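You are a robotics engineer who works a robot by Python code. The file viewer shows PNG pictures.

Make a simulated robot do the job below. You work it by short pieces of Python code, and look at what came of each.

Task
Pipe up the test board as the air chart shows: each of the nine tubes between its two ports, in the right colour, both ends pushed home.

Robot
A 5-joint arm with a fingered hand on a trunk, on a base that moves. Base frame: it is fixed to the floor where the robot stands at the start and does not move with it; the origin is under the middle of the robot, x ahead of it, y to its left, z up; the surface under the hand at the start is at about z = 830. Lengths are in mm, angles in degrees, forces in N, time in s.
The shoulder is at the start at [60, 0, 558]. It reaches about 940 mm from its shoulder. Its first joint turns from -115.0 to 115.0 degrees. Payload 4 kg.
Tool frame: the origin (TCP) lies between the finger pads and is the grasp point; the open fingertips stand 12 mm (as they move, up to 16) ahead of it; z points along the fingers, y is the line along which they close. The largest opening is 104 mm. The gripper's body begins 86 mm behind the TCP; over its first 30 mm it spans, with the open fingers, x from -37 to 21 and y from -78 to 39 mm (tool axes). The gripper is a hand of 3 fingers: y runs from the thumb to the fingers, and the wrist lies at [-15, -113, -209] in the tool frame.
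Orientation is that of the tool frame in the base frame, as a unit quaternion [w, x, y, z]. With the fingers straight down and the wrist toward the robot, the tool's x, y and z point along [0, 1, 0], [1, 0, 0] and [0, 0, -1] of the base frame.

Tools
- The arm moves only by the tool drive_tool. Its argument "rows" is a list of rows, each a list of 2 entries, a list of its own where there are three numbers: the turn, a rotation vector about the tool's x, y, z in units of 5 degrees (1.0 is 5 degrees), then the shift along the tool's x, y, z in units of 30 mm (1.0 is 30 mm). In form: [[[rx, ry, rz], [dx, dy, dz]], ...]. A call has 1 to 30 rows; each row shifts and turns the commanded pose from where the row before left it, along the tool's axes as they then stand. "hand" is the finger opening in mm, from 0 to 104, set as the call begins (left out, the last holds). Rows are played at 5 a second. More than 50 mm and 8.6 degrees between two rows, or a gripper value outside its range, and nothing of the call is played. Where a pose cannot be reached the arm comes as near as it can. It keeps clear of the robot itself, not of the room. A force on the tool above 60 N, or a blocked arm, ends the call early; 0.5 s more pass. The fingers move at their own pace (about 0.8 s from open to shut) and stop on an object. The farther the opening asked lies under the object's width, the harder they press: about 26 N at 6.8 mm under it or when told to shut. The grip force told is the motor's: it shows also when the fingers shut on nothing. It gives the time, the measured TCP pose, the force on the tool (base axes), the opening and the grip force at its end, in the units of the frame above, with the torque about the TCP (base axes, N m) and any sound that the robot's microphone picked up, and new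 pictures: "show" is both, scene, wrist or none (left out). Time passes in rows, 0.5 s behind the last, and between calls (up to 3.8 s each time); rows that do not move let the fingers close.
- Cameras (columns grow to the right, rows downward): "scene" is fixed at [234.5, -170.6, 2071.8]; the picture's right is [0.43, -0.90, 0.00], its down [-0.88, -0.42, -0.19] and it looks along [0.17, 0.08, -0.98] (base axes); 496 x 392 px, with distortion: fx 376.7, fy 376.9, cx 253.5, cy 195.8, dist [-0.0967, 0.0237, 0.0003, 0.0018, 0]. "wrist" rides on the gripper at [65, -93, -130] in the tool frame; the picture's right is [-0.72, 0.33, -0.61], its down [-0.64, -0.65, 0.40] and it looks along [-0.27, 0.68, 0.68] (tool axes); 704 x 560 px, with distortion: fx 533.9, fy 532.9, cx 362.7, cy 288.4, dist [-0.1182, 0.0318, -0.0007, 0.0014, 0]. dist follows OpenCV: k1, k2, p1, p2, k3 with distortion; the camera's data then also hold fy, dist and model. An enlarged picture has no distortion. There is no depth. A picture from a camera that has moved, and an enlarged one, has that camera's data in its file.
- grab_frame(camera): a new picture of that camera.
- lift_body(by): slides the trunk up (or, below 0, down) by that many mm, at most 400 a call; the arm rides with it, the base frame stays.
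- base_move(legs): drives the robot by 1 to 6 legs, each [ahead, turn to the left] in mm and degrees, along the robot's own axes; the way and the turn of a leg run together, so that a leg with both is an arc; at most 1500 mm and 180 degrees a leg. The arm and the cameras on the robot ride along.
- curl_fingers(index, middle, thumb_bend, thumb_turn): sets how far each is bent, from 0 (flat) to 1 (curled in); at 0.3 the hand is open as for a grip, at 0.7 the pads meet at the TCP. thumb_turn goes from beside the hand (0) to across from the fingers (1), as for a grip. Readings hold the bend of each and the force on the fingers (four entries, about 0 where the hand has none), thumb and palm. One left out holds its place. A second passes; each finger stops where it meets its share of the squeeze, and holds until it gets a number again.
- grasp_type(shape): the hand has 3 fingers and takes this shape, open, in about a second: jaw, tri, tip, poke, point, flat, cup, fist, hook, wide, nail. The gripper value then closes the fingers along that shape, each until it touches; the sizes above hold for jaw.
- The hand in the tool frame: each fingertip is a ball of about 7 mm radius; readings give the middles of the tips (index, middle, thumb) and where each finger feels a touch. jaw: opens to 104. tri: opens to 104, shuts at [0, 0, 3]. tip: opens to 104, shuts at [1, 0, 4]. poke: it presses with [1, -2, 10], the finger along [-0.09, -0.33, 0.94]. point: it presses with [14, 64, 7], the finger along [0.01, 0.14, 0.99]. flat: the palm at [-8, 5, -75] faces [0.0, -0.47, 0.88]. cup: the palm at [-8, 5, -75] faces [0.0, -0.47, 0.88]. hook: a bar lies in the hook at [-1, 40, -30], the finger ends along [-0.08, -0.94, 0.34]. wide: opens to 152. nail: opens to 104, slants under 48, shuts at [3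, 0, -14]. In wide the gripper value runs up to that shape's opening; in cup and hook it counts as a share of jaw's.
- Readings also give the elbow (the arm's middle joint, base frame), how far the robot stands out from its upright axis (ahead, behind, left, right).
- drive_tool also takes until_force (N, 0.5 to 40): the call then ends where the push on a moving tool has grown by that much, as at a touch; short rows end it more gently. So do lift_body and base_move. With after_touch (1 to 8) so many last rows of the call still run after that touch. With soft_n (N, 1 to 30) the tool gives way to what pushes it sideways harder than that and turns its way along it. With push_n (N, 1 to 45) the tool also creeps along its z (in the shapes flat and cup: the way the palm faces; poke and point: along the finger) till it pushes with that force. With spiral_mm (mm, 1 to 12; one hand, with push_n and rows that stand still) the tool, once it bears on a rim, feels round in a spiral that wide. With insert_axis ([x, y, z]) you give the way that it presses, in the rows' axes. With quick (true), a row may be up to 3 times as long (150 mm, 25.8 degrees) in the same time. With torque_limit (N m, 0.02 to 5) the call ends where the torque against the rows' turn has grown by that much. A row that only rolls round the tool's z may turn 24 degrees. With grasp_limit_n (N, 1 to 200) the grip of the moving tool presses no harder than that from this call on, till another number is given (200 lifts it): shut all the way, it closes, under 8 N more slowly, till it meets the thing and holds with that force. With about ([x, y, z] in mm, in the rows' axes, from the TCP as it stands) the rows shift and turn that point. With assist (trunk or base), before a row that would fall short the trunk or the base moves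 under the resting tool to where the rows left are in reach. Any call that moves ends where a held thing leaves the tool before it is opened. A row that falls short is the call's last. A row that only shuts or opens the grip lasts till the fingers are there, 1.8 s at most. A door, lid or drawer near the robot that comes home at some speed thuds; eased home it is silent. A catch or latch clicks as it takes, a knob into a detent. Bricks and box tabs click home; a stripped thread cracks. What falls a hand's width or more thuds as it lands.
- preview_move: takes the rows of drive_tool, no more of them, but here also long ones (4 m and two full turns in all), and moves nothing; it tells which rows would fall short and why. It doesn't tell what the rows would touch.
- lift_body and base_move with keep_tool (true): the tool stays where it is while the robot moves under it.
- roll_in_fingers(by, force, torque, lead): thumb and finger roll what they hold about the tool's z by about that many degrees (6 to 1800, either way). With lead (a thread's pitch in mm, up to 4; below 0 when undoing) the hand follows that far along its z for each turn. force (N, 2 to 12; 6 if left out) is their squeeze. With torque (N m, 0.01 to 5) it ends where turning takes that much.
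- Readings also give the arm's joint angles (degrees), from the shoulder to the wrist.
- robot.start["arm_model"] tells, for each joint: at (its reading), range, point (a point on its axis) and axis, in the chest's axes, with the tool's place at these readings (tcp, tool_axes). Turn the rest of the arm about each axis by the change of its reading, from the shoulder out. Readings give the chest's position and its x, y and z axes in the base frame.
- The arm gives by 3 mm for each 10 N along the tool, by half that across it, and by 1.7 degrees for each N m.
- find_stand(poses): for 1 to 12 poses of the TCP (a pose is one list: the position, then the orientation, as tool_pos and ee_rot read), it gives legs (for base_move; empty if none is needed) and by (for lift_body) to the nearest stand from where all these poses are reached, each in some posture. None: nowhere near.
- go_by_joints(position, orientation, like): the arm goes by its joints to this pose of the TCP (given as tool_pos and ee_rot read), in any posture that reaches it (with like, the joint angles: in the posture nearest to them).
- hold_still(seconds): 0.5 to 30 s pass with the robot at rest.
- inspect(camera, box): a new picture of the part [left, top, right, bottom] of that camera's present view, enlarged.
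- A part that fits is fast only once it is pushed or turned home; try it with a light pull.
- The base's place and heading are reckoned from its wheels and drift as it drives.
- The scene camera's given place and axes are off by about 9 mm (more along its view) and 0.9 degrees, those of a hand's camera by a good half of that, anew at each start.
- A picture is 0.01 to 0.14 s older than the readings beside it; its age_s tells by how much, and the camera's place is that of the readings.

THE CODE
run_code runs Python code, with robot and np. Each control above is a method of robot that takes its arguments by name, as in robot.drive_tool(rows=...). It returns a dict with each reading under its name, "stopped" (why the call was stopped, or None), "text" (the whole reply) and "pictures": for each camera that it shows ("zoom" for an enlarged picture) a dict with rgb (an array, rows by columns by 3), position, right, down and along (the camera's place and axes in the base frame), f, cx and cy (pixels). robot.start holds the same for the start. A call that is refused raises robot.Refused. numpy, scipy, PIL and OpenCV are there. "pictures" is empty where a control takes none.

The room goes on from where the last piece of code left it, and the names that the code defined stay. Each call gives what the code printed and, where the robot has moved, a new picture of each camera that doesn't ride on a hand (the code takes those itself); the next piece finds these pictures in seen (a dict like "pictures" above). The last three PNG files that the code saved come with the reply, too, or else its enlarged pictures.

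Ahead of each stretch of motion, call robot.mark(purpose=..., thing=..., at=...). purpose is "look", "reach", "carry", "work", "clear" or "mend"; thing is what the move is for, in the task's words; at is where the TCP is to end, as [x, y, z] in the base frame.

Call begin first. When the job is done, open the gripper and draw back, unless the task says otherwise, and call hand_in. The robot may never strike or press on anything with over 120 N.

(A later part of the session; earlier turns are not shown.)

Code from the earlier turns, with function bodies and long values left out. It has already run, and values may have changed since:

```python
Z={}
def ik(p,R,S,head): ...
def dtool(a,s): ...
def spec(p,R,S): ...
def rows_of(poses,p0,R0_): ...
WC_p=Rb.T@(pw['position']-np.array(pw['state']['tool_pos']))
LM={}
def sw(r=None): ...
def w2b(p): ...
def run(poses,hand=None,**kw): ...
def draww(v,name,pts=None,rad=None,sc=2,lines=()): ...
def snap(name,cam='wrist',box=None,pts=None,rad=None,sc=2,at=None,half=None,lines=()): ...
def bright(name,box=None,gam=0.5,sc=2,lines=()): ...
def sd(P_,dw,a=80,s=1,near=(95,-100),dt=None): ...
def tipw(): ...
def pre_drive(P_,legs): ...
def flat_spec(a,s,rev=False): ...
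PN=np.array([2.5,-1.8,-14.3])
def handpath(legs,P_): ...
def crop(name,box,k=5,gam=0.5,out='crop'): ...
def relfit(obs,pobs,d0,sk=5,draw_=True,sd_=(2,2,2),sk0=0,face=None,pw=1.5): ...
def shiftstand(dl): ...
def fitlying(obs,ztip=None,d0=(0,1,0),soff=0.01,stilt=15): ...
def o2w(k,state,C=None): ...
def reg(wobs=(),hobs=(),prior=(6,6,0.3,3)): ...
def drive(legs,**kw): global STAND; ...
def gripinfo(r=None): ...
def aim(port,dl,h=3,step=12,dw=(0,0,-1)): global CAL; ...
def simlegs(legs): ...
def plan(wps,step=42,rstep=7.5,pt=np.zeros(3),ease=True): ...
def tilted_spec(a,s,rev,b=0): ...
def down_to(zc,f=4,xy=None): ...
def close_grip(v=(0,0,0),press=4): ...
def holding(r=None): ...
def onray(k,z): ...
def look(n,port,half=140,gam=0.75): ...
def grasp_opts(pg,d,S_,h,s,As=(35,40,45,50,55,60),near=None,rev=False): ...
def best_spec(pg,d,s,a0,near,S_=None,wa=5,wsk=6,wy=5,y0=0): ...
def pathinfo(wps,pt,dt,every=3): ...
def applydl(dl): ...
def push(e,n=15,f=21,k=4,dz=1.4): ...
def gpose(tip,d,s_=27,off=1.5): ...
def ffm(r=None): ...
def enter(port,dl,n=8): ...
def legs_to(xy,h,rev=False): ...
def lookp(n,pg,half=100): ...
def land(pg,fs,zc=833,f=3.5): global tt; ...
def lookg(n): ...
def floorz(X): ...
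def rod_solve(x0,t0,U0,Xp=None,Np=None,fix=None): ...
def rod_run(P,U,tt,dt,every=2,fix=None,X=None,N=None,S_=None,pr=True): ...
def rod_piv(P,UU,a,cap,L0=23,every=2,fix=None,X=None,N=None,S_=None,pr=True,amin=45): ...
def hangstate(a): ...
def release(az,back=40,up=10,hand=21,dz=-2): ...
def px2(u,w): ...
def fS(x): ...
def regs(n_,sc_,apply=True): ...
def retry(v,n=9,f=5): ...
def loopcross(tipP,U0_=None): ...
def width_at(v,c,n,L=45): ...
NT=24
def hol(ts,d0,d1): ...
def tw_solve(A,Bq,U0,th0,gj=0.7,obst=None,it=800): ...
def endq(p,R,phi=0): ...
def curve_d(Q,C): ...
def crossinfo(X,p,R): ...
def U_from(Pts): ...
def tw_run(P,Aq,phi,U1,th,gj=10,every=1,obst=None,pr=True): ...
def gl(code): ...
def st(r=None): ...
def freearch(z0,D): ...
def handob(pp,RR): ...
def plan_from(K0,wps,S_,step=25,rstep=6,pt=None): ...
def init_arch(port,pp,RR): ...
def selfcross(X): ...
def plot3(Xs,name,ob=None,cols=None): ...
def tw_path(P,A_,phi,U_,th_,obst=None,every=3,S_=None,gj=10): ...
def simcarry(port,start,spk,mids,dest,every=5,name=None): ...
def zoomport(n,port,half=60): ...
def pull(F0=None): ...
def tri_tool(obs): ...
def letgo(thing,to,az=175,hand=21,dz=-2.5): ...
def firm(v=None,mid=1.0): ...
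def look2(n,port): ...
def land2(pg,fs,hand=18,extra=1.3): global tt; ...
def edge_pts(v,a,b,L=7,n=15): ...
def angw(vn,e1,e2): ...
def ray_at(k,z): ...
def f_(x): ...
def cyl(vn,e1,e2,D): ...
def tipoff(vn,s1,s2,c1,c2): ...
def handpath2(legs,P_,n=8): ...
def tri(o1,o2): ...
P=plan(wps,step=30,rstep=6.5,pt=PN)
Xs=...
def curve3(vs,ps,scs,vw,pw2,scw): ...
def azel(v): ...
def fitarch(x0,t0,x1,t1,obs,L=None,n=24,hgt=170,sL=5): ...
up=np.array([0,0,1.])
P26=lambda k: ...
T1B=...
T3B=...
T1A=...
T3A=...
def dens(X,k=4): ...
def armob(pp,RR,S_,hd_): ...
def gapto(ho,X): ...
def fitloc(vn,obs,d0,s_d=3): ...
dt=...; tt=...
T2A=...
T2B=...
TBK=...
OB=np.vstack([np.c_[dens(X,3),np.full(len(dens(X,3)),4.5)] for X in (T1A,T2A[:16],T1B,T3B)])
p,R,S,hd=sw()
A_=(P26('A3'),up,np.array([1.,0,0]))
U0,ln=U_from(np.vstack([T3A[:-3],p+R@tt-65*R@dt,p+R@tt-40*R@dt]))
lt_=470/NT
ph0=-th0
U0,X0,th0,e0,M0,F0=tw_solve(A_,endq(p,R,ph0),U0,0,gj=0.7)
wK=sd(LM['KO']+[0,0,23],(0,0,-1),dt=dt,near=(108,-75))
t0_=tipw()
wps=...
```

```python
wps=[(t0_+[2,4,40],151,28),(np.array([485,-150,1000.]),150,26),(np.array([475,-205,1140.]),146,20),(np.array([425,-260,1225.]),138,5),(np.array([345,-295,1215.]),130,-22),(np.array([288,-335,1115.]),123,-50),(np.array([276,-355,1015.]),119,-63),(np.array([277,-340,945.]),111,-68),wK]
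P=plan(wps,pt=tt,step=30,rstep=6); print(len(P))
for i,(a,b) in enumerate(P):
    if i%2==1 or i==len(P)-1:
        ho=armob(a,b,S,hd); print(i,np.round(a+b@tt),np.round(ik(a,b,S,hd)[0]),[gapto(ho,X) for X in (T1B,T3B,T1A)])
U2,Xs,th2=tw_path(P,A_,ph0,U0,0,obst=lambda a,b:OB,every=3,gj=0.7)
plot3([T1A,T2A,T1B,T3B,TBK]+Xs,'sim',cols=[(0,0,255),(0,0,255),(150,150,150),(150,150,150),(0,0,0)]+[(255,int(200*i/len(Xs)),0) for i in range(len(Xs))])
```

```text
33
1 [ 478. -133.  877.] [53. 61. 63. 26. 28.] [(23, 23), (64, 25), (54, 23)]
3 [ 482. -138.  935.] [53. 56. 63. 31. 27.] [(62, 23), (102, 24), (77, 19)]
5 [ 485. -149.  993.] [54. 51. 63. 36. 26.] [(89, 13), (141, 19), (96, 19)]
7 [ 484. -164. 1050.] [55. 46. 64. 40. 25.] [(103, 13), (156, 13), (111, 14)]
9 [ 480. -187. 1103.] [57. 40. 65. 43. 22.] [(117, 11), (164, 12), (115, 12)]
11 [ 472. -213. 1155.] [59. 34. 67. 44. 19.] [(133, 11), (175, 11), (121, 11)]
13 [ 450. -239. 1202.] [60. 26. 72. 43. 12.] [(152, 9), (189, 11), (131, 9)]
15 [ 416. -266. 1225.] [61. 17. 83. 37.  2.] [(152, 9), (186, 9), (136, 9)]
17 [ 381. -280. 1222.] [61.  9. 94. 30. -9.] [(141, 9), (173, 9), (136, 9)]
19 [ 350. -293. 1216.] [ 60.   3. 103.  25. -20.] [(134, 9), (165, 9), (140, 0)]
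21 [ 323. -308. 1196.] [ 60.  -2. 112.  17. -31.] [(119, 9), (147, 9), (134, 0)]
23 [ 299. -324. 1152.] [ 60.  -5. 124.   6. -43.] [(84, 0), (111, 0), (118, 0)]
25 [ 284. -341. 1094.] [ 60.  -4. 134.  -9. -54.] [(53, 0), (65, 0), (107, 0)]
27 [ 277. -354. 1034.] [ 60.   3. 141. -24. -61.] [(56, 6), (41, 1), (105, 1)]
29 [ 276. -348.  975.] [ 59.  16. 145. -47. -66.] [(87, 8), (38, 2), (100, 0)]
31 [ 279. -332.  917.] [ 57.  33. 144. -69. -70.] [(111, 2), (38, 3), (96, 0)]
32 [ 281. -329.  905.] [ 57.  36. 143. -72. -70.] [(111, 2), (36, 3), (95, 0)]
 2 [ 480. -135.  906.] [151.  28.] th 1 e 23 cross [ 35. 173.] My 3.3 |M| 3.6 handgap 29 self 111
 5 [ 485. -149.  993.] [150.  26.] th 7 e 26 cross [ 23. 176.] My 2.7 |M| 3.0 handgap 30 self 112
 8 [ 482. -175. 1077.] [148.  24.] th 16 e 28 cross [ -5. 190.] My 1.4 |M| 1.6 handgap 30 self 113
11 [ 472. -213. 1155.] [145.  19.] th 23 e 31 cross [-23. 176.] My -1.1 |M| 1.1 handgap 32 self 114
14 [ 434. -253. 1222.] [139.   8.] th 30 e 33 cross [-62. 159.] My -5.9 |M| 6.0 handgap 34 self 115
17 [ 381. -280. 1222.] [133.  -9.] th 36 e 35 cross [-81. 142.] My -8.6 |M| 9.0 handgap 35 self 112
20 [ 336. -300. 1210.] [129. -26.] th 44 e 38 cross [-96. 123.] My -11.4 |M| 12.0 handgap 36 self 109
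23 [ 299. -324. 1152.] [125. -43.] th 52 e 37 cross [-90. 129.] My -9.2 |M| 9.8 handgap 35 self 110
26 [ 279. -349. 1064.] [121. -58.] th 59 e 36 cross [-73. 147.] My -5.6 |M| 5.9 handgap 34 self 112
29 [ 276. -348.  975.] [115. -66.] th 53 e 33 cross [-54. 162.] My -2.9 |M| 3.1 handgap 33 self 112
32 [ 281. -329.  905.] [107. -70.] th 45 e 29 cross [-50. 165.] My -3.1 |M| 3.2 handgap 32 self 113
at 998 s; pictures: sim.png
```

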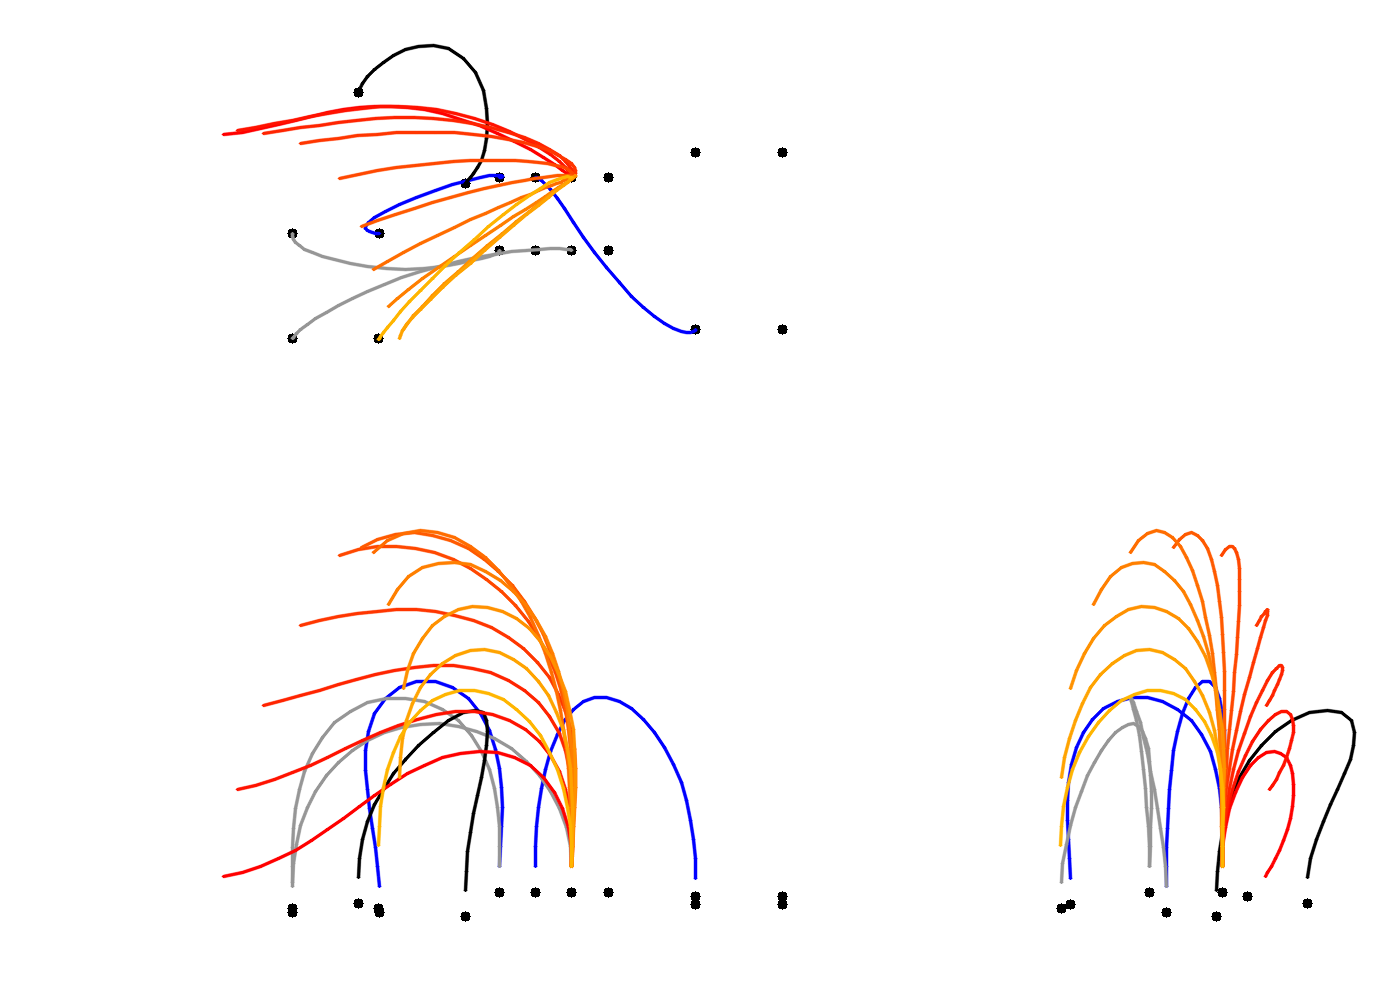

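```python
wps=[(t0_+[2,4,40],151,28),(np.array([485,-150,1000.]),150,26),(np.array([475,-200,1125.]),146,20),(np.array([425,-255,1198.]),138,5),(np.array([345,-293,1190.]),130,-24),(np.array([288,-335,1105.]),123,-51),(np.array([276,-355,1015.]),119,-63),(np.array([277,-340,945.]),111,-68),wK]
P=plan(wps,pt=tt,step=32,rstep=6); print(len(P))
robot.mark(purpose='carry',thing='blue tube from 3A, to KICKER OUT',at=w2b(P[-1][0]))
r=run(P[:16]); gripinfo()
snap('s358','scene',at=np.array([420,-380,1100.]),half=85); p,R,S,hd=sw(); snap('w358',at=p+R@(PN+[6,0,3]),half=110,sc=None); bright('w358',sc=1,gam=0.8)
```

```text
31
t 1002.0 stop None | p [ 401.5 -300.  1198.9] spec [134.5  -6.8] F [-0.2 -0.2 -0.2] M [-39.  33. -10.] gap 5.6 grip 20.1 ff [19.7, 0.0, 0.1, 0.1, 19.2, 0.0]
   > touch: [[4.2, 7.0, -11.0], -, [5.7, -3.9, -12.4]]
   > joints allow a turn about the tool's z of: [0.0, 0.0]
1002.0 gap 5.6 grip 20.1 ff 19.7 19.2 balls 20.1 touch-centre [1.5 0.7 3.5]
at 1002 s; pictures: scene, s358.png, w358b.png
```

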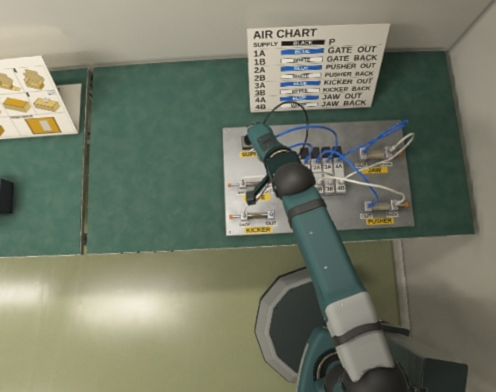

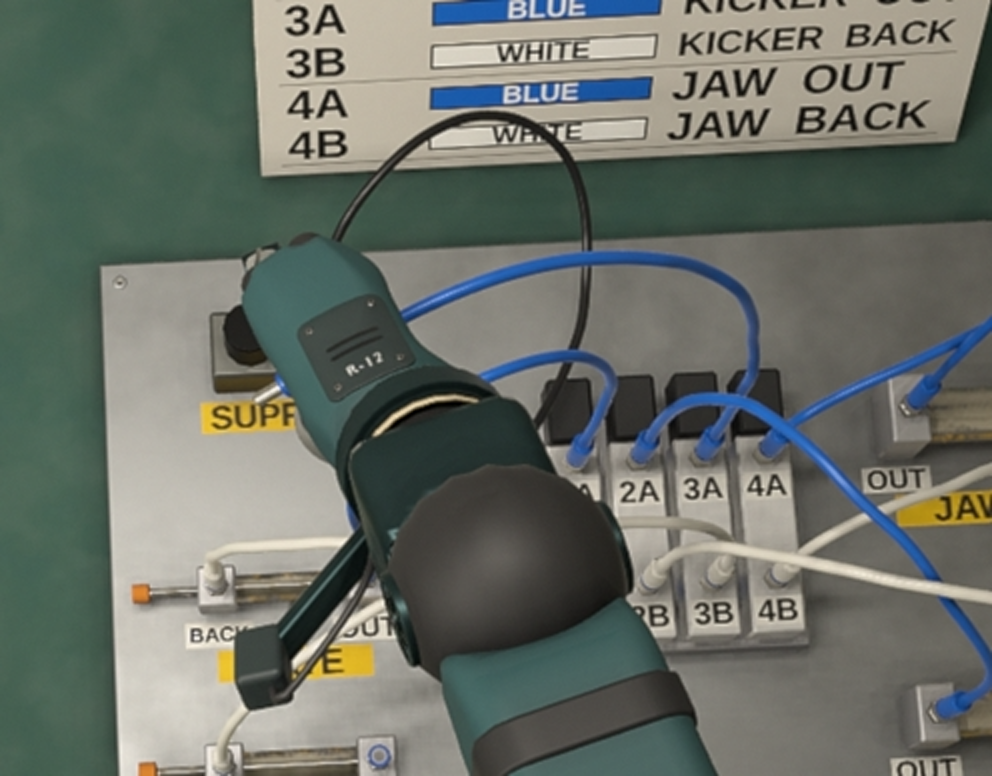

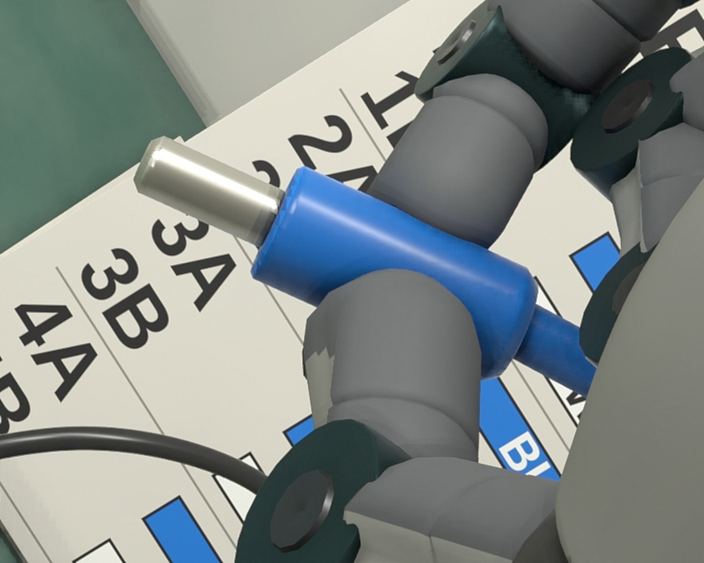

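```python
tt0,dt0=tt.copy(),dt.copy()
tt,dt,dl=relfit([('w358',0,149,163,1),('w358',14,277,224,1),('w358',40,513,322,1)],[],dtool(68,1),sd_=(0.01,0.01,0.01),face=(14,7,2),draw_=False)
wK=sd(LM['KO']+[0,0,25],(0,0,-1),dt=dt,near=(108,-75)); print(wK)
p,R,S,hd=sw()
wps=[(np.array([345,-293,1190.]),130,-26),(np.array([288,-335,1105.]),124,-54),(np.array([276,-355,1015.]),120,-68),(np.array([277,-340,947.]),wK[1]+3,wK[2]+2),wK]
P=plan(wps,pt=tt,step=30,rstep=6); print(len(P))
for i,(a,b) in enumerate(P):
    if i%2==1 or i==len(P)-1:
        ho=armob(a,b,S,hd); print(i,np.round(a+b@tt),np.round(ik(a,b,S,hd)[0]),[gapto(ho,X) for X in (T1B,T3B,T1A)],np.round(a+b@WC_p))
```

```text
fit cost 2.6 tip-port [ 390.1 -272.3 1199.5] sd [1.2 0.2 1.1] d [-36.  84. -41.] tilt 65.8 hand shift [-0.  0. -0.] scale 0.997
  in tool: tip [29.8 -0.9 -3.3] a 71.1 skew -6.0 pinch from tip 26.3 axis-pinch [ 0.   0.3 -0. ] face 6.6
(array([ 281. , -329. ,  907.3]), np.float64(101.1472199780236), np.float64(-73.57218921474795))
WARN reach [ 291.2 -354.   996. ] [ 58.8  20.  147.1 -57.8 -70.5]
WARN reach [ 289.6 -347.   972.9] [ 57.8  29.5 147.  -72.4 -71.6]

Traceback (most recent call last):
  File "code509", line 6, in <module>
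    P=plan(wps,pt=tt,step=30,rstep=6); print(len(P))
  File "code83", line 19, in plan
    if b.getvalue(): print(b.getvalue()); raise RuntimeError('path out of reach')
                                          ^^^^^^^^^^^^^^^^^^^^^^^^^^^^^^^^^^^^^^^
RuntimeError: path out of reach
at 1002 s; pictures: none, as the robot has not moved
```

```python
am=robot.start['arm_model']; print([(j['range']) for j in am['joints']] if 'joints' in am else am)
wps=[(np.array([345,-293,1190.]),130,-26),(np.array([290,-333,1105.]),124,-54),(np.array([280,-350,1015.]),121,-67),(np.array([280,-337,947.]),wK[1]+8,wK[2]+2),wK]
P=plan(wps,pt=tt,step=30,rstep=6); print(len(P))
for i,(a,b) in enumerate(P):
    ho=armob(a,b,S,hd); print(i,np.round(a+b@tt),np.round(ik(a,b,S,hd)[0]),[gapto(ho,X) for X in (T1B,T3B,T1A)],np.round(a+b@WC_p))
print(robot.preview_move(rows=rows_of(P,p,R))['text'])
```

```text
{'at': [-71.44, -17.76, 0.0, 43.65, 0.0, 60.0, 5.43], 'range': [[-112.0, 112.0], [-18.0, 155.0], [0.0, 0.0], [2.0, 147.0], [0.0, 0.0], [-115.0, 115.0], [-172.0, 172.0]], 'point': [[60.0, 0.0, -99.9], [60.0, 0.0, 0.1], [50.1, -29.5, 97.0], [38.4, -64.5, 334.7], [43.5, -49.4, 453.1], [77.0, 50.4, 670.0], [99.2, 116.6, 675.1]], 'axis': [[0.0, 0.0001, -1.0], [-0.948, 0.3183, 0.0], [0.0, 0.0, 0.0], [-0.948, 0.3183, 0.0], [0.0, 0.0, 0.0], [-0.948, 0.3183, 0.0], [0.3175, 0.9455, 0.0718]], 'slides': [False, False, False, False, False, False, False], 'tcp': [135.1, 281.1, 653.3], 'tool_axes': [[-0.9459, 0.3105, 0.0945], [0.2446, 0.4909, 0.8362], [0.2132, 0.8141, -0.5402]]}
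16
0 [ 382. -276. 1199.] [ 60.  11.  96.  27. -10.] [(118, 9), (151, 9), (114, 9)] [ 260. -270. 1307.]
1 [ 368. -281. 1197.] [ 60.   8. 100.  24. -16.] [(114, 9), (147, 9), (116, 9)] [ 242. -278. 1300.]
2 [ 355. -288. 1193.] [ 60.   5. 104.  22. -21.] [(110, 9), (142, 9), (116, 0)] [ 225. -287. 1291.]
3 [ 342. -294. 1189.] [ 60.   3. 108.  19. -27.] [(107, 9), (137, 9), (117, 0)] [ 208. -296. 1281.]
4 [ 330. -302. 1179.] [ 60.   1. 112.  16. -33.] [(99, 9), (129, 9), (115, 0)] [ 192. -307. 1265.]
5 [ 317. -311. 1164.] [ 60.  -1. 117.  11. -39.] [(88, 0), (116, 9), (111, 0)] [ 176. -318. 1245.]
6 [ 305. -319. 1145.] [ 60.  -3. 122.   6. -44.] [(73, 0), (101, 9), (107, 0)] [ 161. -330. 1220.]
7 [ 295. -328. 1121.] [ 60.  -3. 128.   0. -50.] [(58, 0), (81, 0), (103, 0)] [ 149. -342. 1191.]
8 [ 288. -336. 1094.] [ 60.  -2. 132.  -7. -56.] [(46, 0), (60, 0), (99, 0)] [ 140. -353. 1159.]
9 [ 283. -344. 1064.] [ 60.   0. 136. -14. -61.] [(44, 0), (41, 0), (98, 0)] [ 134. -364. 1125.]
10 [ 281. -349. 1034.] [ 60.   4. 139. -22. -65.] [(50, 6), (32, 1), (97, 0)] [ 130. -371. 1091.]
11 [ 280. -349. 1003.] [ 59.  10. 142. -31. -68.] [(65, 6), (28, 2), (94, 0)] [ 128. -374. 1054.]
12 [ 280. -343.  974.] [ 59.  17. 144. -47. -70.] [(84, 8), (31, 2), (93, 0)] [ 125. -373. 1010.]
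13 [ 280. -337.  947.] [ 58.  26. 145. -62. -72.] [(101, 8), (36, 3), (93, 0)] [ 123. -371.  967.]
14 [ 281. -331.  918.] [ 57.  37. 144. -78. -73.] [(110, 2), (38, 3), (94, 0)] [ 123. -369.  922.]
15 [ 281. -329.  907.] [ 57.  41. 143. -84. -74.] [(113, 2), (38, 3), (95, 0)] [ 123. -368.  905.]
every row is in reach
fingertips at the last pose, as now bent (base frame): [[413.0, -152.0, 938.0], [380.0, -178.0, 963.0], [415.0, -172.0, 937.0]]
at 1002 s; pictures: scene
```

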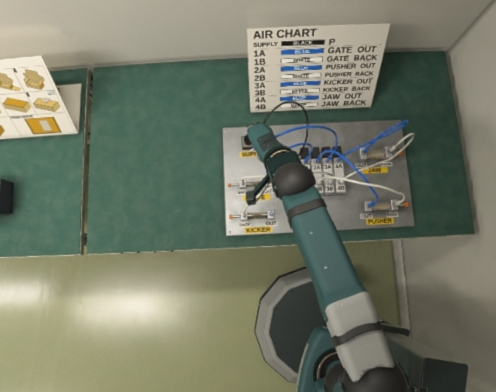

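```python
robot.mark(purpose='carry',thing='blue tube from 3A, to KICKER OUT',at=w2b(P[-1][0]))
r=run(P); gripinfo(); print(tipw()-LM['KO'])
look(359,'KO'); snap('w360',sc=None); draww(Z['w360'],'w360',pts=np.array([LM[k] for k in ('KO','KB','GO','GB','P','B1','A1','S')]),rad=3,sc=2)
```

```text
t 1005.8 stop None | p [ 290.8 -335.4  934.8] spec [101.3 -73.3] F [-0.5  0.8  0.1] M [-19. -35.   0.] gap 4.4 grip 19.0 ff [19.6, 0.0, 0.0, 0.0, 19.3, 0.0]
   > touch: [[3.4, 6.7, -12.6], -, [4.4, -4.1, -11.8]]
   > joints allow a turn about the tool's z of: [0.0, -10.0]
1005.8 gap 4.4 grip 19.0 ff 19.6 19.3 balls 19.4 touch-centre [0.1 0.9 2.7]
[-1.5 -0.1 25.5]
at 1006 s; pictures: scene, w359b.png, s359.png, w360.png
```

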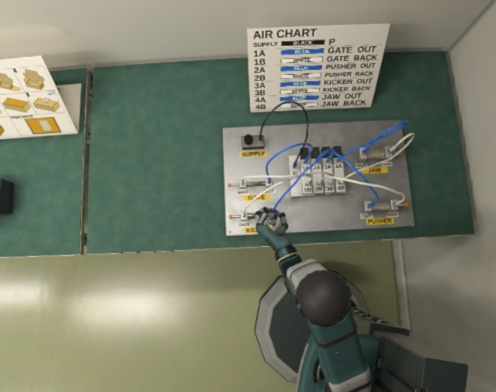

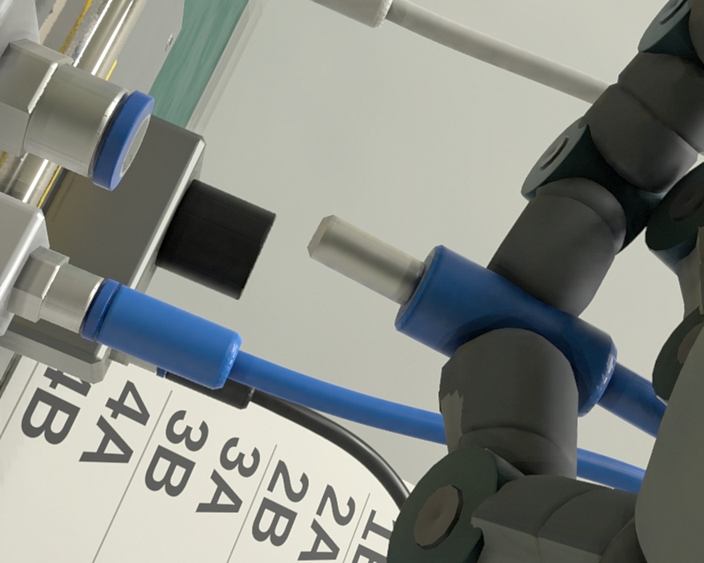

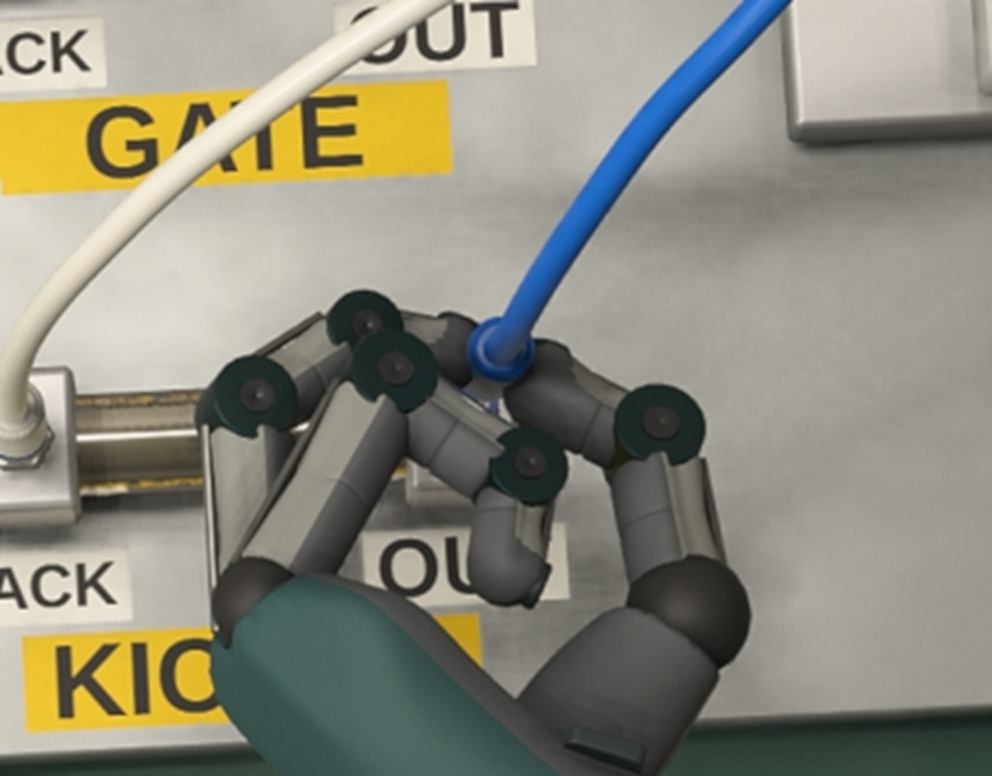

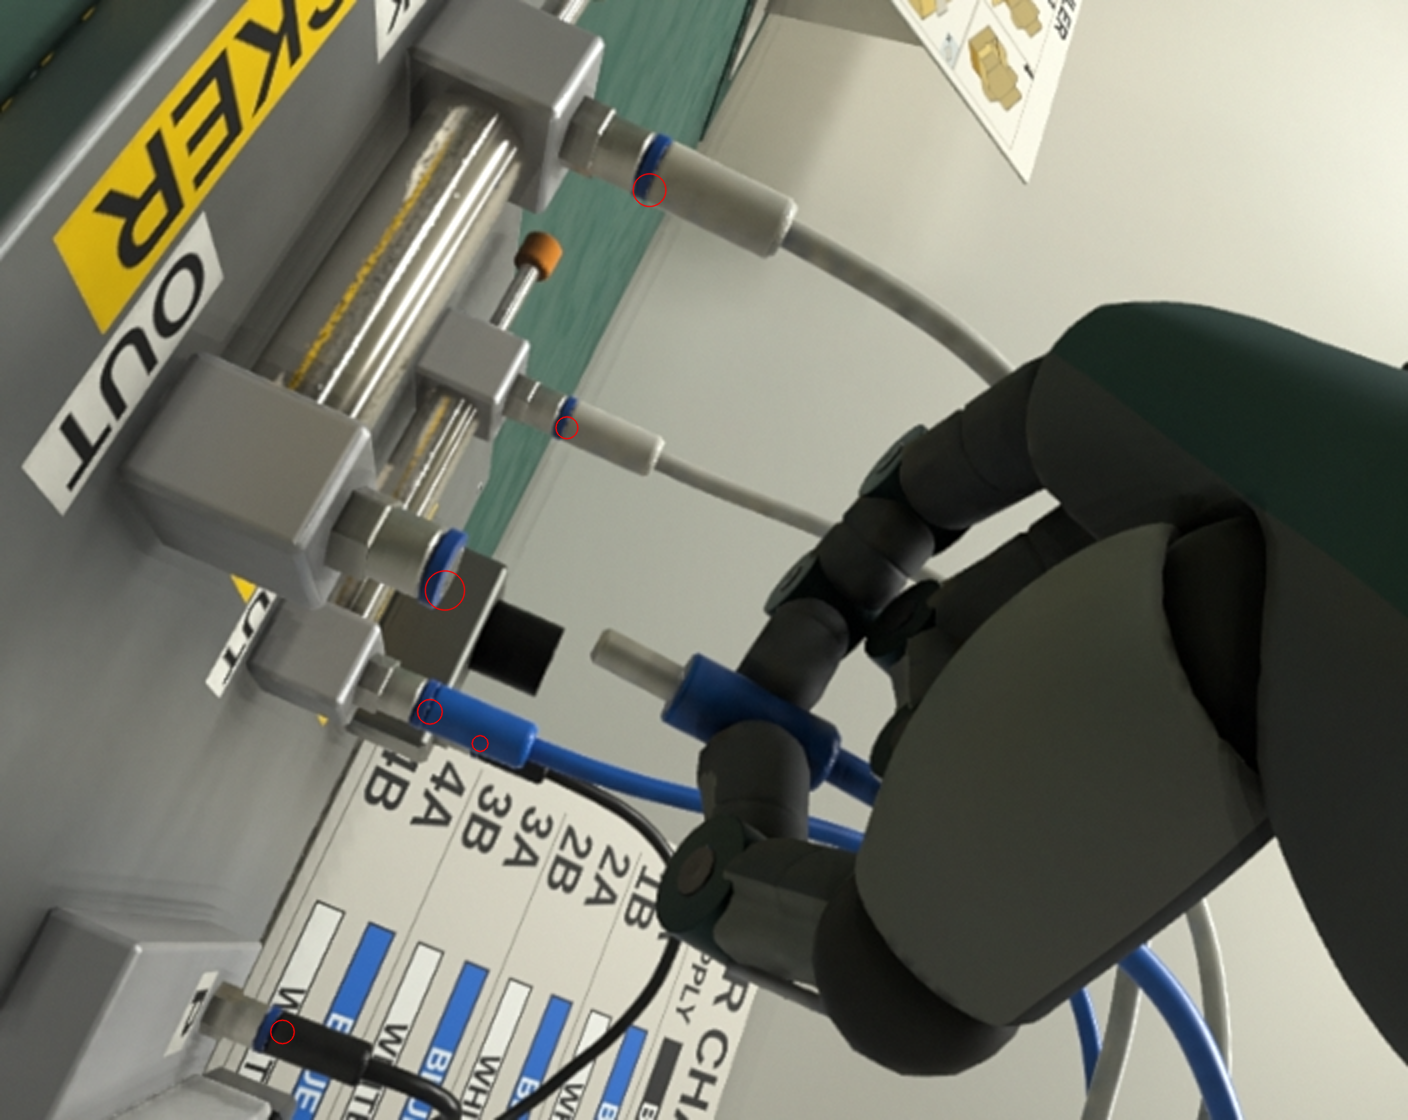

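```python
reg([('w360','KO',448,571,2),('w360','KB',660,171,2),('w360','GB',569,419,2),('w360','GO',430,707,2),('w360','P',274,1031,2)])
p,R,S,hd=sw(); print(tipw()-LM['KO'])
snap('w361',at=p+R@(PN+11*dt),half=72,sc=None); bright('w361',sc=1,gam=0.6)
snap('s361','scene',at=p+R@PN,half=12)
snap('w362',at=LM['KO']+[0,0,10],half=72,sc=None); bright('w362',sc=1,gam=0.7)
```

```text
reg: hand moved by [ 5.3 -0.9 -0. ] stand [-3.1  9.7  0.1 -1.3] res [-0.2  0.8 -1.  -0.5  0.1 -0.3  0.1 -0.5  1.4  0.2]
[ 3.7 -1.  25.5]
at 1006 s; pictures: w361b.png, s361.png, w362b.png
```

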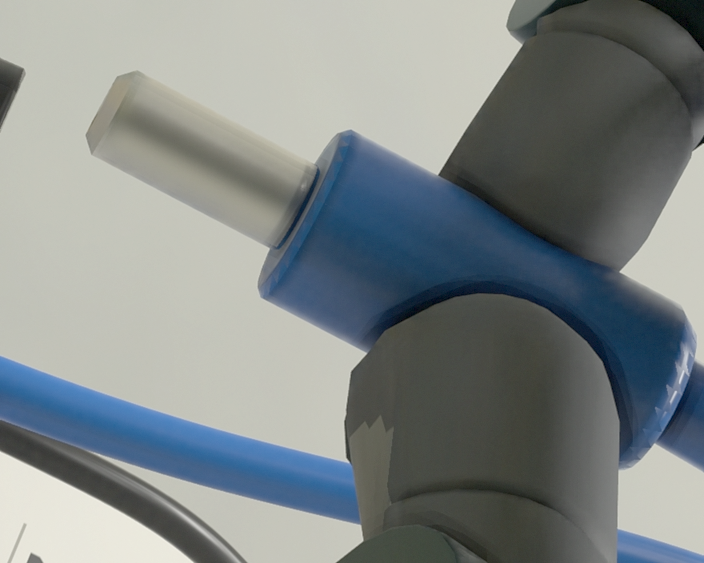

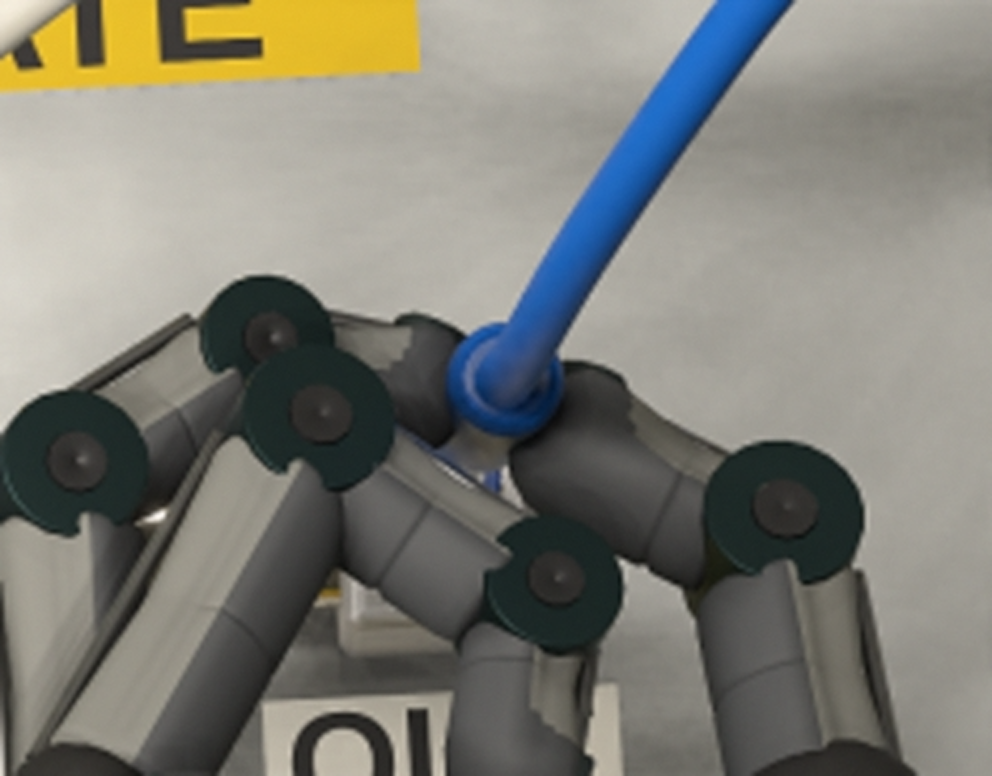

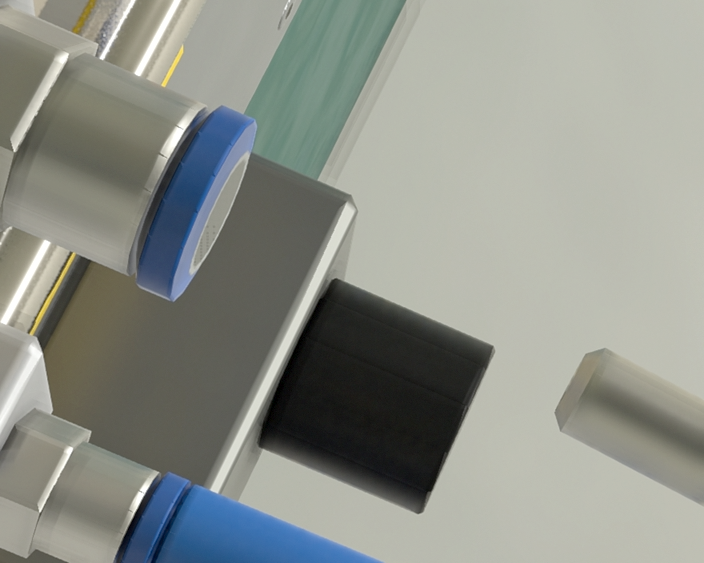

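```python
tt,dt,dl=relfit([('w361',0,103,110,1),('w361',14,300,208,1),('w361',40,657,388,1),('s361',40,505,378,2),('s361',0,484,440,2)],[('w362','KO',216,211,1)],dtool(71,1),sd_=(1,1,1),face=(14,6,1.5))
```

```text
fit cost 33.3 tip-port [ 0.  -2.  24.8] sd [0.2 0.1 0.2] d [  -3.    4. -100.] tilt 3.1 hand shift [-1.2 -1.2 -0.1] scale 1.000
  in tool: tip [31.1 -1.6 -5.4] a 73.5 skew -4.6 pinch from tip 28.1 axis-pinch [ 0.3 -0.6 -1.2] face 7.5
at 1006 s; pictures: w361f.png, s361f.png
```

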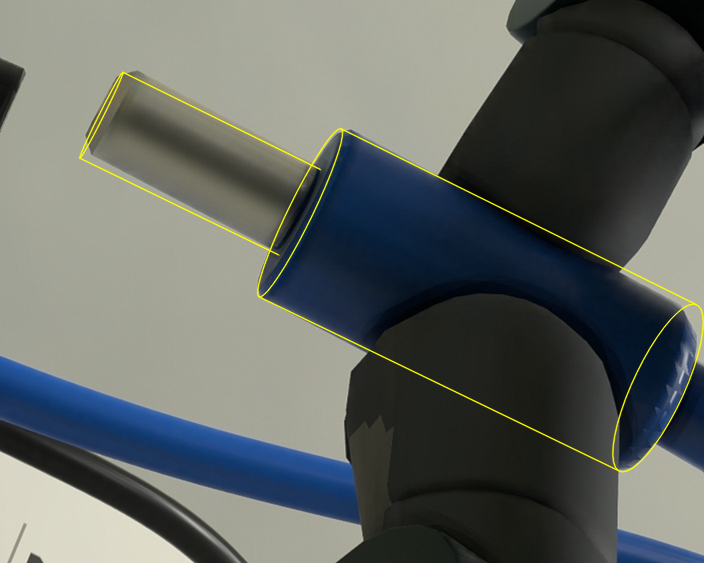

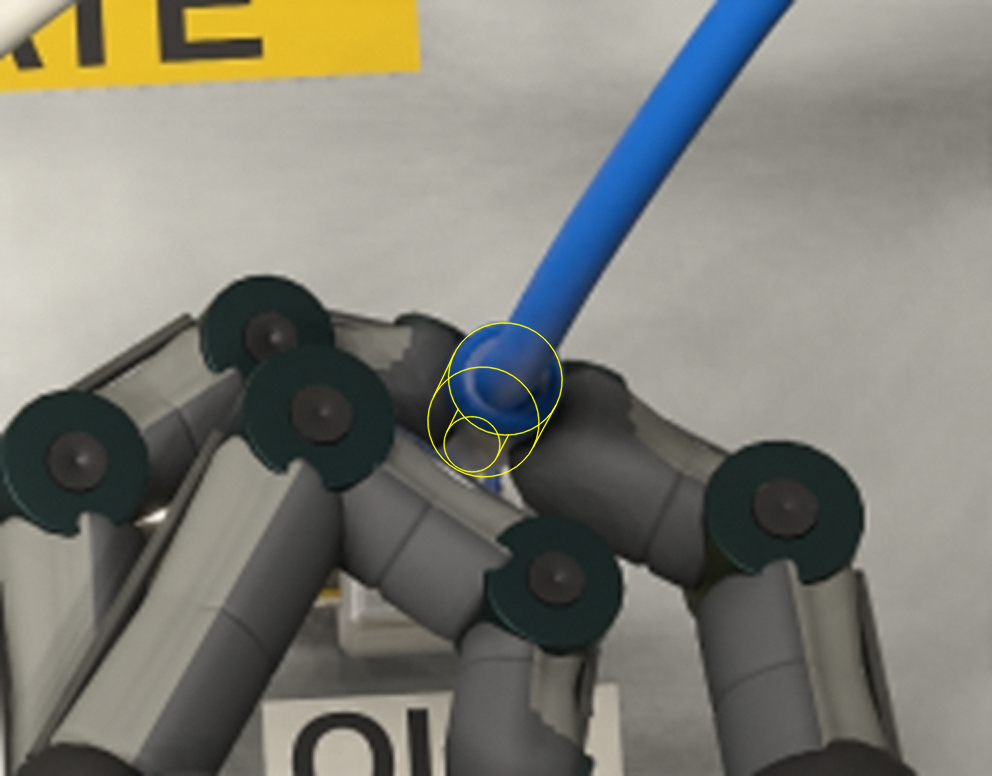

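```python
tt,dt,dl=relfit([('w361',0,103,110,1),('w361',14,300,208,1),('w361',40,657,388,1),('s361',40,505,378,2),('s361',14,487,416,2)],[('w362','KO',216,211,1)],dtool(71,1),sd_=(1,1,1),face=(14,6,1.5),draw_=False)
print(sd(LM['KO']+[0,0,3.5],(0,0,-1),dt=dt,near=(101,-73)))
r=aim('KO',dl,3.5); gripinfo(); look2(363,'KO'); zoomport(364,'KO',half=50)
```

```text
fit cost 11.6 tip-port [ 0.6 -1.5 24.8] sd [0.3 0.2 0.2] d [  -2.    5. -100.] tilt 3.3 hand shift [-1.  -1.1 -0.1] scale 1.000
  in tool: tip [31.  -1.1 -5.2] a 73.0 skew -3.7 pinch from tip 28.1 axis-pinch [ 0.3 -0.6 -1.2] face 6.6
(array([ 281. , -329. ,  885.8]), np.float64(101.20650893931555), np.float64(-76.66942918285395))
t 1006.6 stop None | p [ 296.7 -333.7  914.2] spec [101.1 -76.9] F [-0.7 -0.5 -1.8] M [-13.  18.   0.] gap 4.4 grip 20.1 ff [19.6, 0.0, 0.0, 0.1, 19.2, 0.0]
   > touch: [[3.5, 6.3, -13.4], -, [4.4, -3.9, -12.3]]
   > joints allow a turn about the tool's z of: [0.0, -20.0]
1006.6 gap 4.4 grip 20.1 ff 19.6 19.2 balls 19.4 touch-centre [0.1 0.8 2. ]
tip-port [2.8 0.4 3.7] port px [192.2 197.7]
at 1007 s; pictures: scene, w363b.png, s363.png, w364b.png
```

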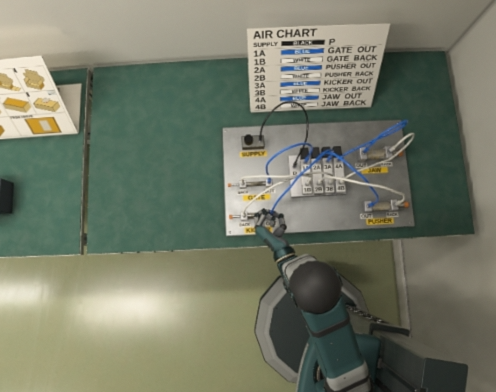

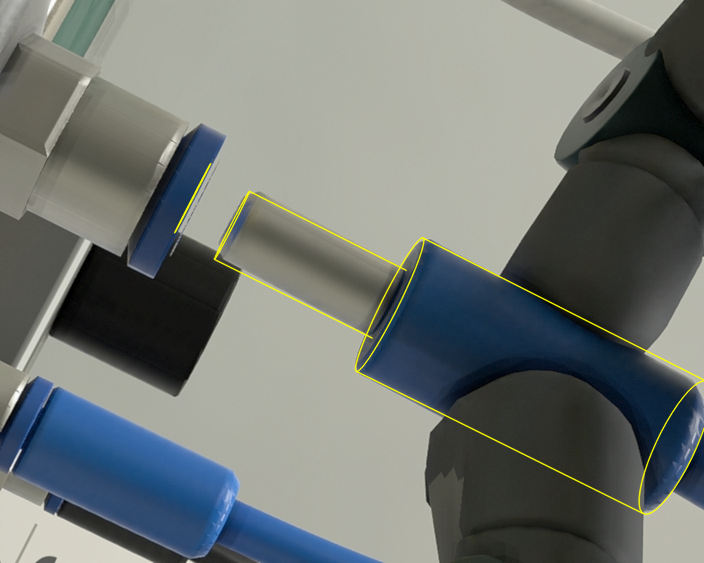

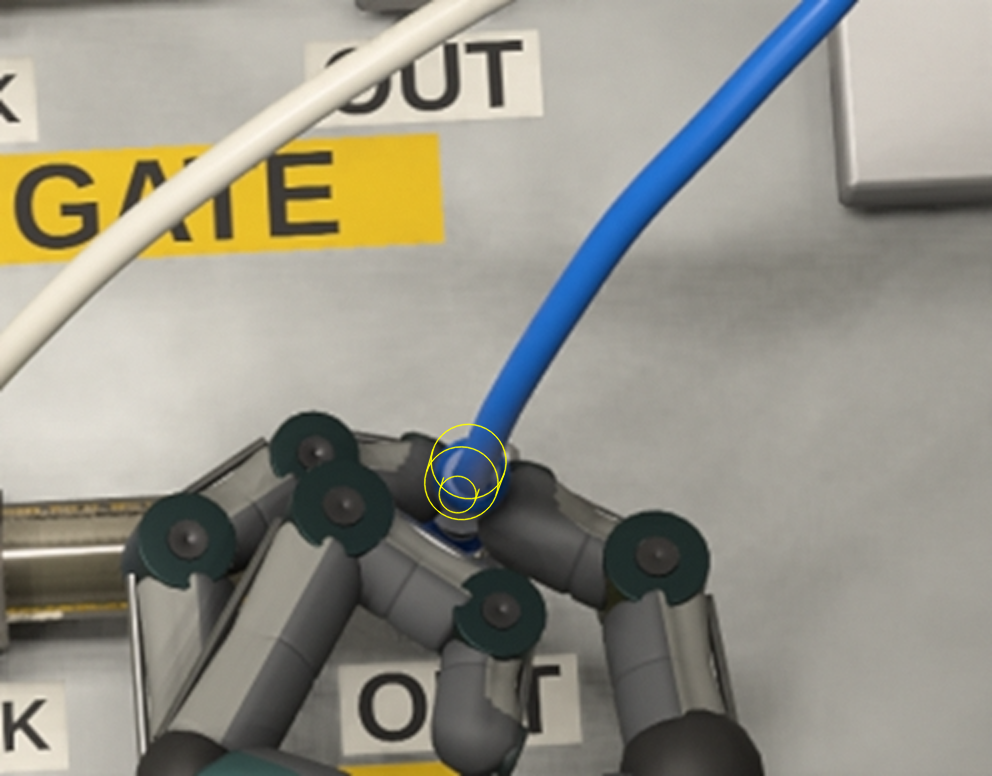

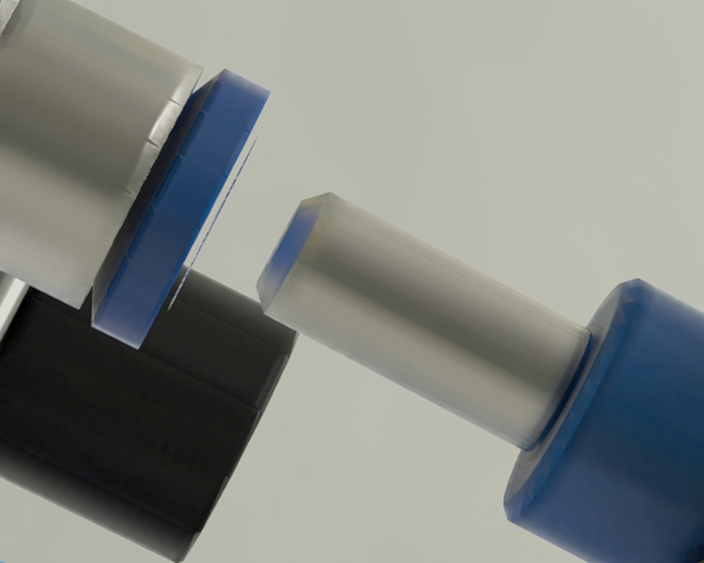

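```python
e=tipoff('w364',((340,198),(420,240)),((300,332),(380,374)),((230,72),(264,89)),((99,330),(133,346)))
snap('s364','scene',at=sw()[0]+sw()[1]@PN,half=12)
tt_,dt_,dl=relfit([('w364',0,284,252,1),('w364',14,562,393,1),('w363',40,672,444,1),('s363',40,470,475,2)],[('w364','KO',204,221,1)],dtool(73,1),sd_=(1.5,1.5,1),face=(14,7,1.5),draw_=False)
```

```text
stem-collar [1.2 0.9 8.4] depth 1.4 lateral(left) 0.5 (np.int64(15), np.int64(15)) (np.int64(15), np.int64(15))
fit cost 2.9 tip-port [1.  0.7 3.7] sd [0.9 0.3 0.1] d [   1.    0. -100.] tilt 0.8 hand shift [-1.9  0.2 -0.2] scale 0.987
  in tool: tip [30.9 -1.  -5.2] a 72.6 skew -3.2 pinch from tip 28.1 axis-pinch [ 0.2 -0.6 -0.7] face 6.0
at 1007 s; pictures: s364.png
```

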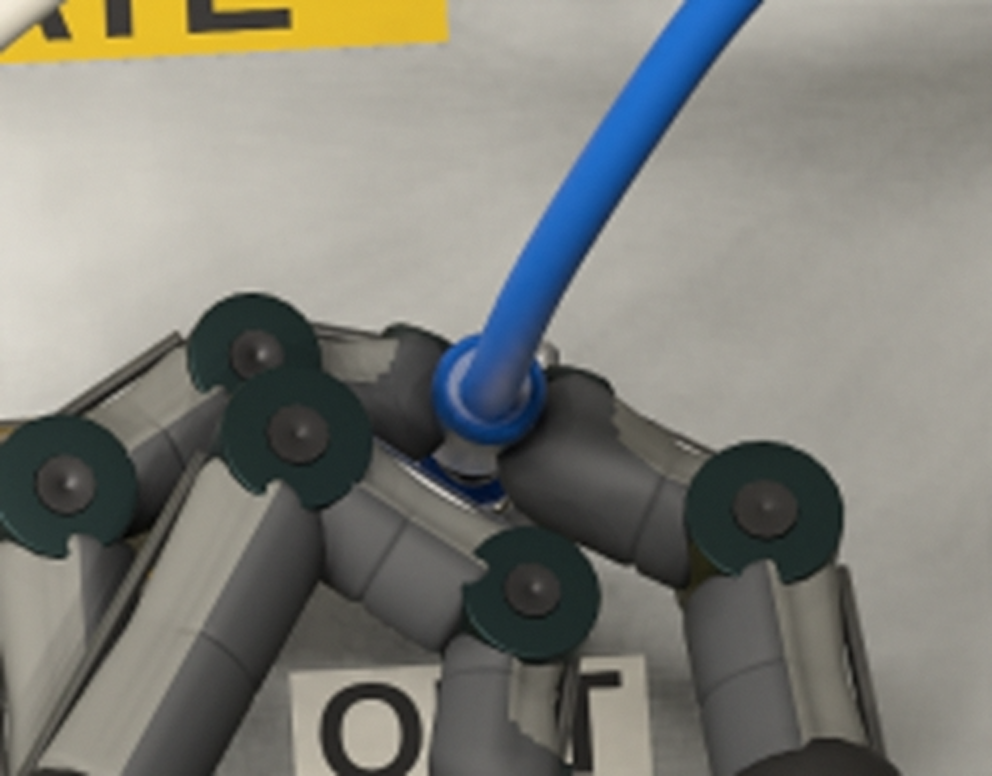

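```python
tt,dt=tt_,dt_
r=enter('KO',dl); zoomport(365,'KO')
```

```text
[-1.  -0.7 -3.7]
t 1008.8 stop stopped in row 9: the force on the tool changed by as much as was asked; the commanded pose now lies on the row's line, as far along as the tool got | p [ 293.  -335.5  904.9] spec [101.2 -77. ] F [-0.1  0.4 -2.2] M [-10. -18.  20.] gap 4.4 grip 19.7 ff [20.2, 0.0, 0.0, 0.0, 19.8, 0.0]
   > touch: [[4.0, 7.5, -12.2], -, [4.4, -3.9, -11.6]]
   > joints allow a turn about the tool's z of: [0.0, 0.0]
   > stopped in row 9: the force on the tool changed by as much as was asked; the commanded pose now lies on the row's line, as far along as the tool got
1008.8 gap 4.4 grip 19.7 ff 20.2 19.8 balls 19.4 touch-centre [0.4 1.4 3. ]
tip [-0.9 -1.3 -5.4] pinch [ 0.7 -0.7 22.2]
at 1009 s; pictures: scene, w365b.png
```

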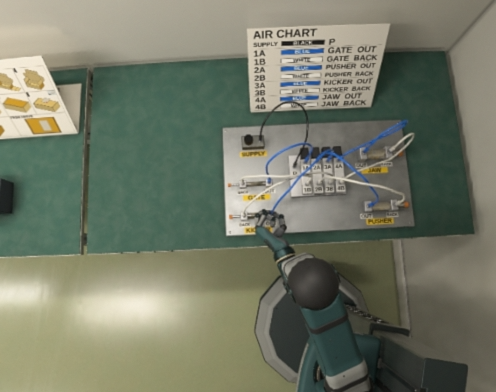

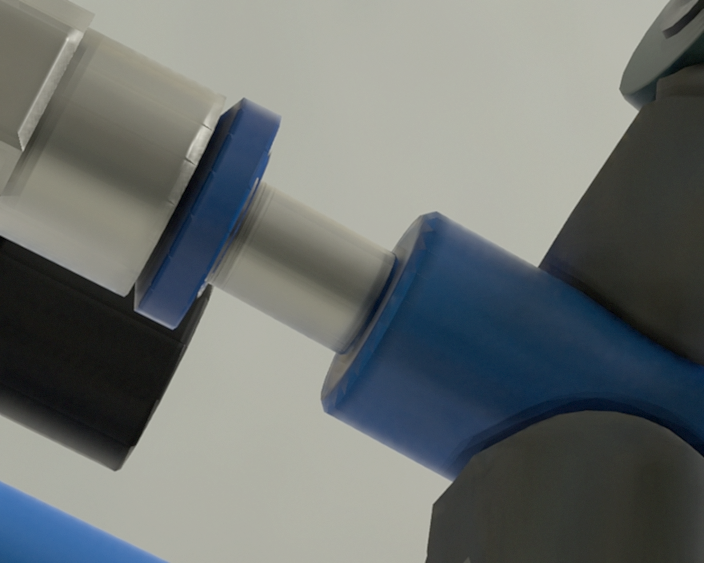

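```python
robot.mark(purpose='work',thing='blue tube 3A, push plug home in KICKER OUT',at=w2b(sw()[0]+[0,0,-9]))
r=push([0.2,0.4],n=12,f=18); print(tipw()-LM['KO']); zoomport(366,'KO')
```

```text
t 1011.6 stop None | p [ 294.  -334.2  895.7] spec [100.9 -76.7] F [ 1.1  0.6 13.4] M [ 80. 127. -30.] gap 4.4 grip 22.7 ff [24.3, 0.1, 0.1, 0.0, 20.8, 0.0]
   > touch: [[3.7, 6.9, -12.6], -, [2.6, -4.5, -13.4]]
   > joints allow a turn about the tool's z of: [0.0, -30.0]
   > heard: snap
1011.6 gap 4.4 grip 22.7 ff 24.3 20.8 balls 20.8 touch-centre [0.7 0.  1.9]
[  0.2   0.1 -14.6]
at 1012 s; pictures: scene, w366b.png
```

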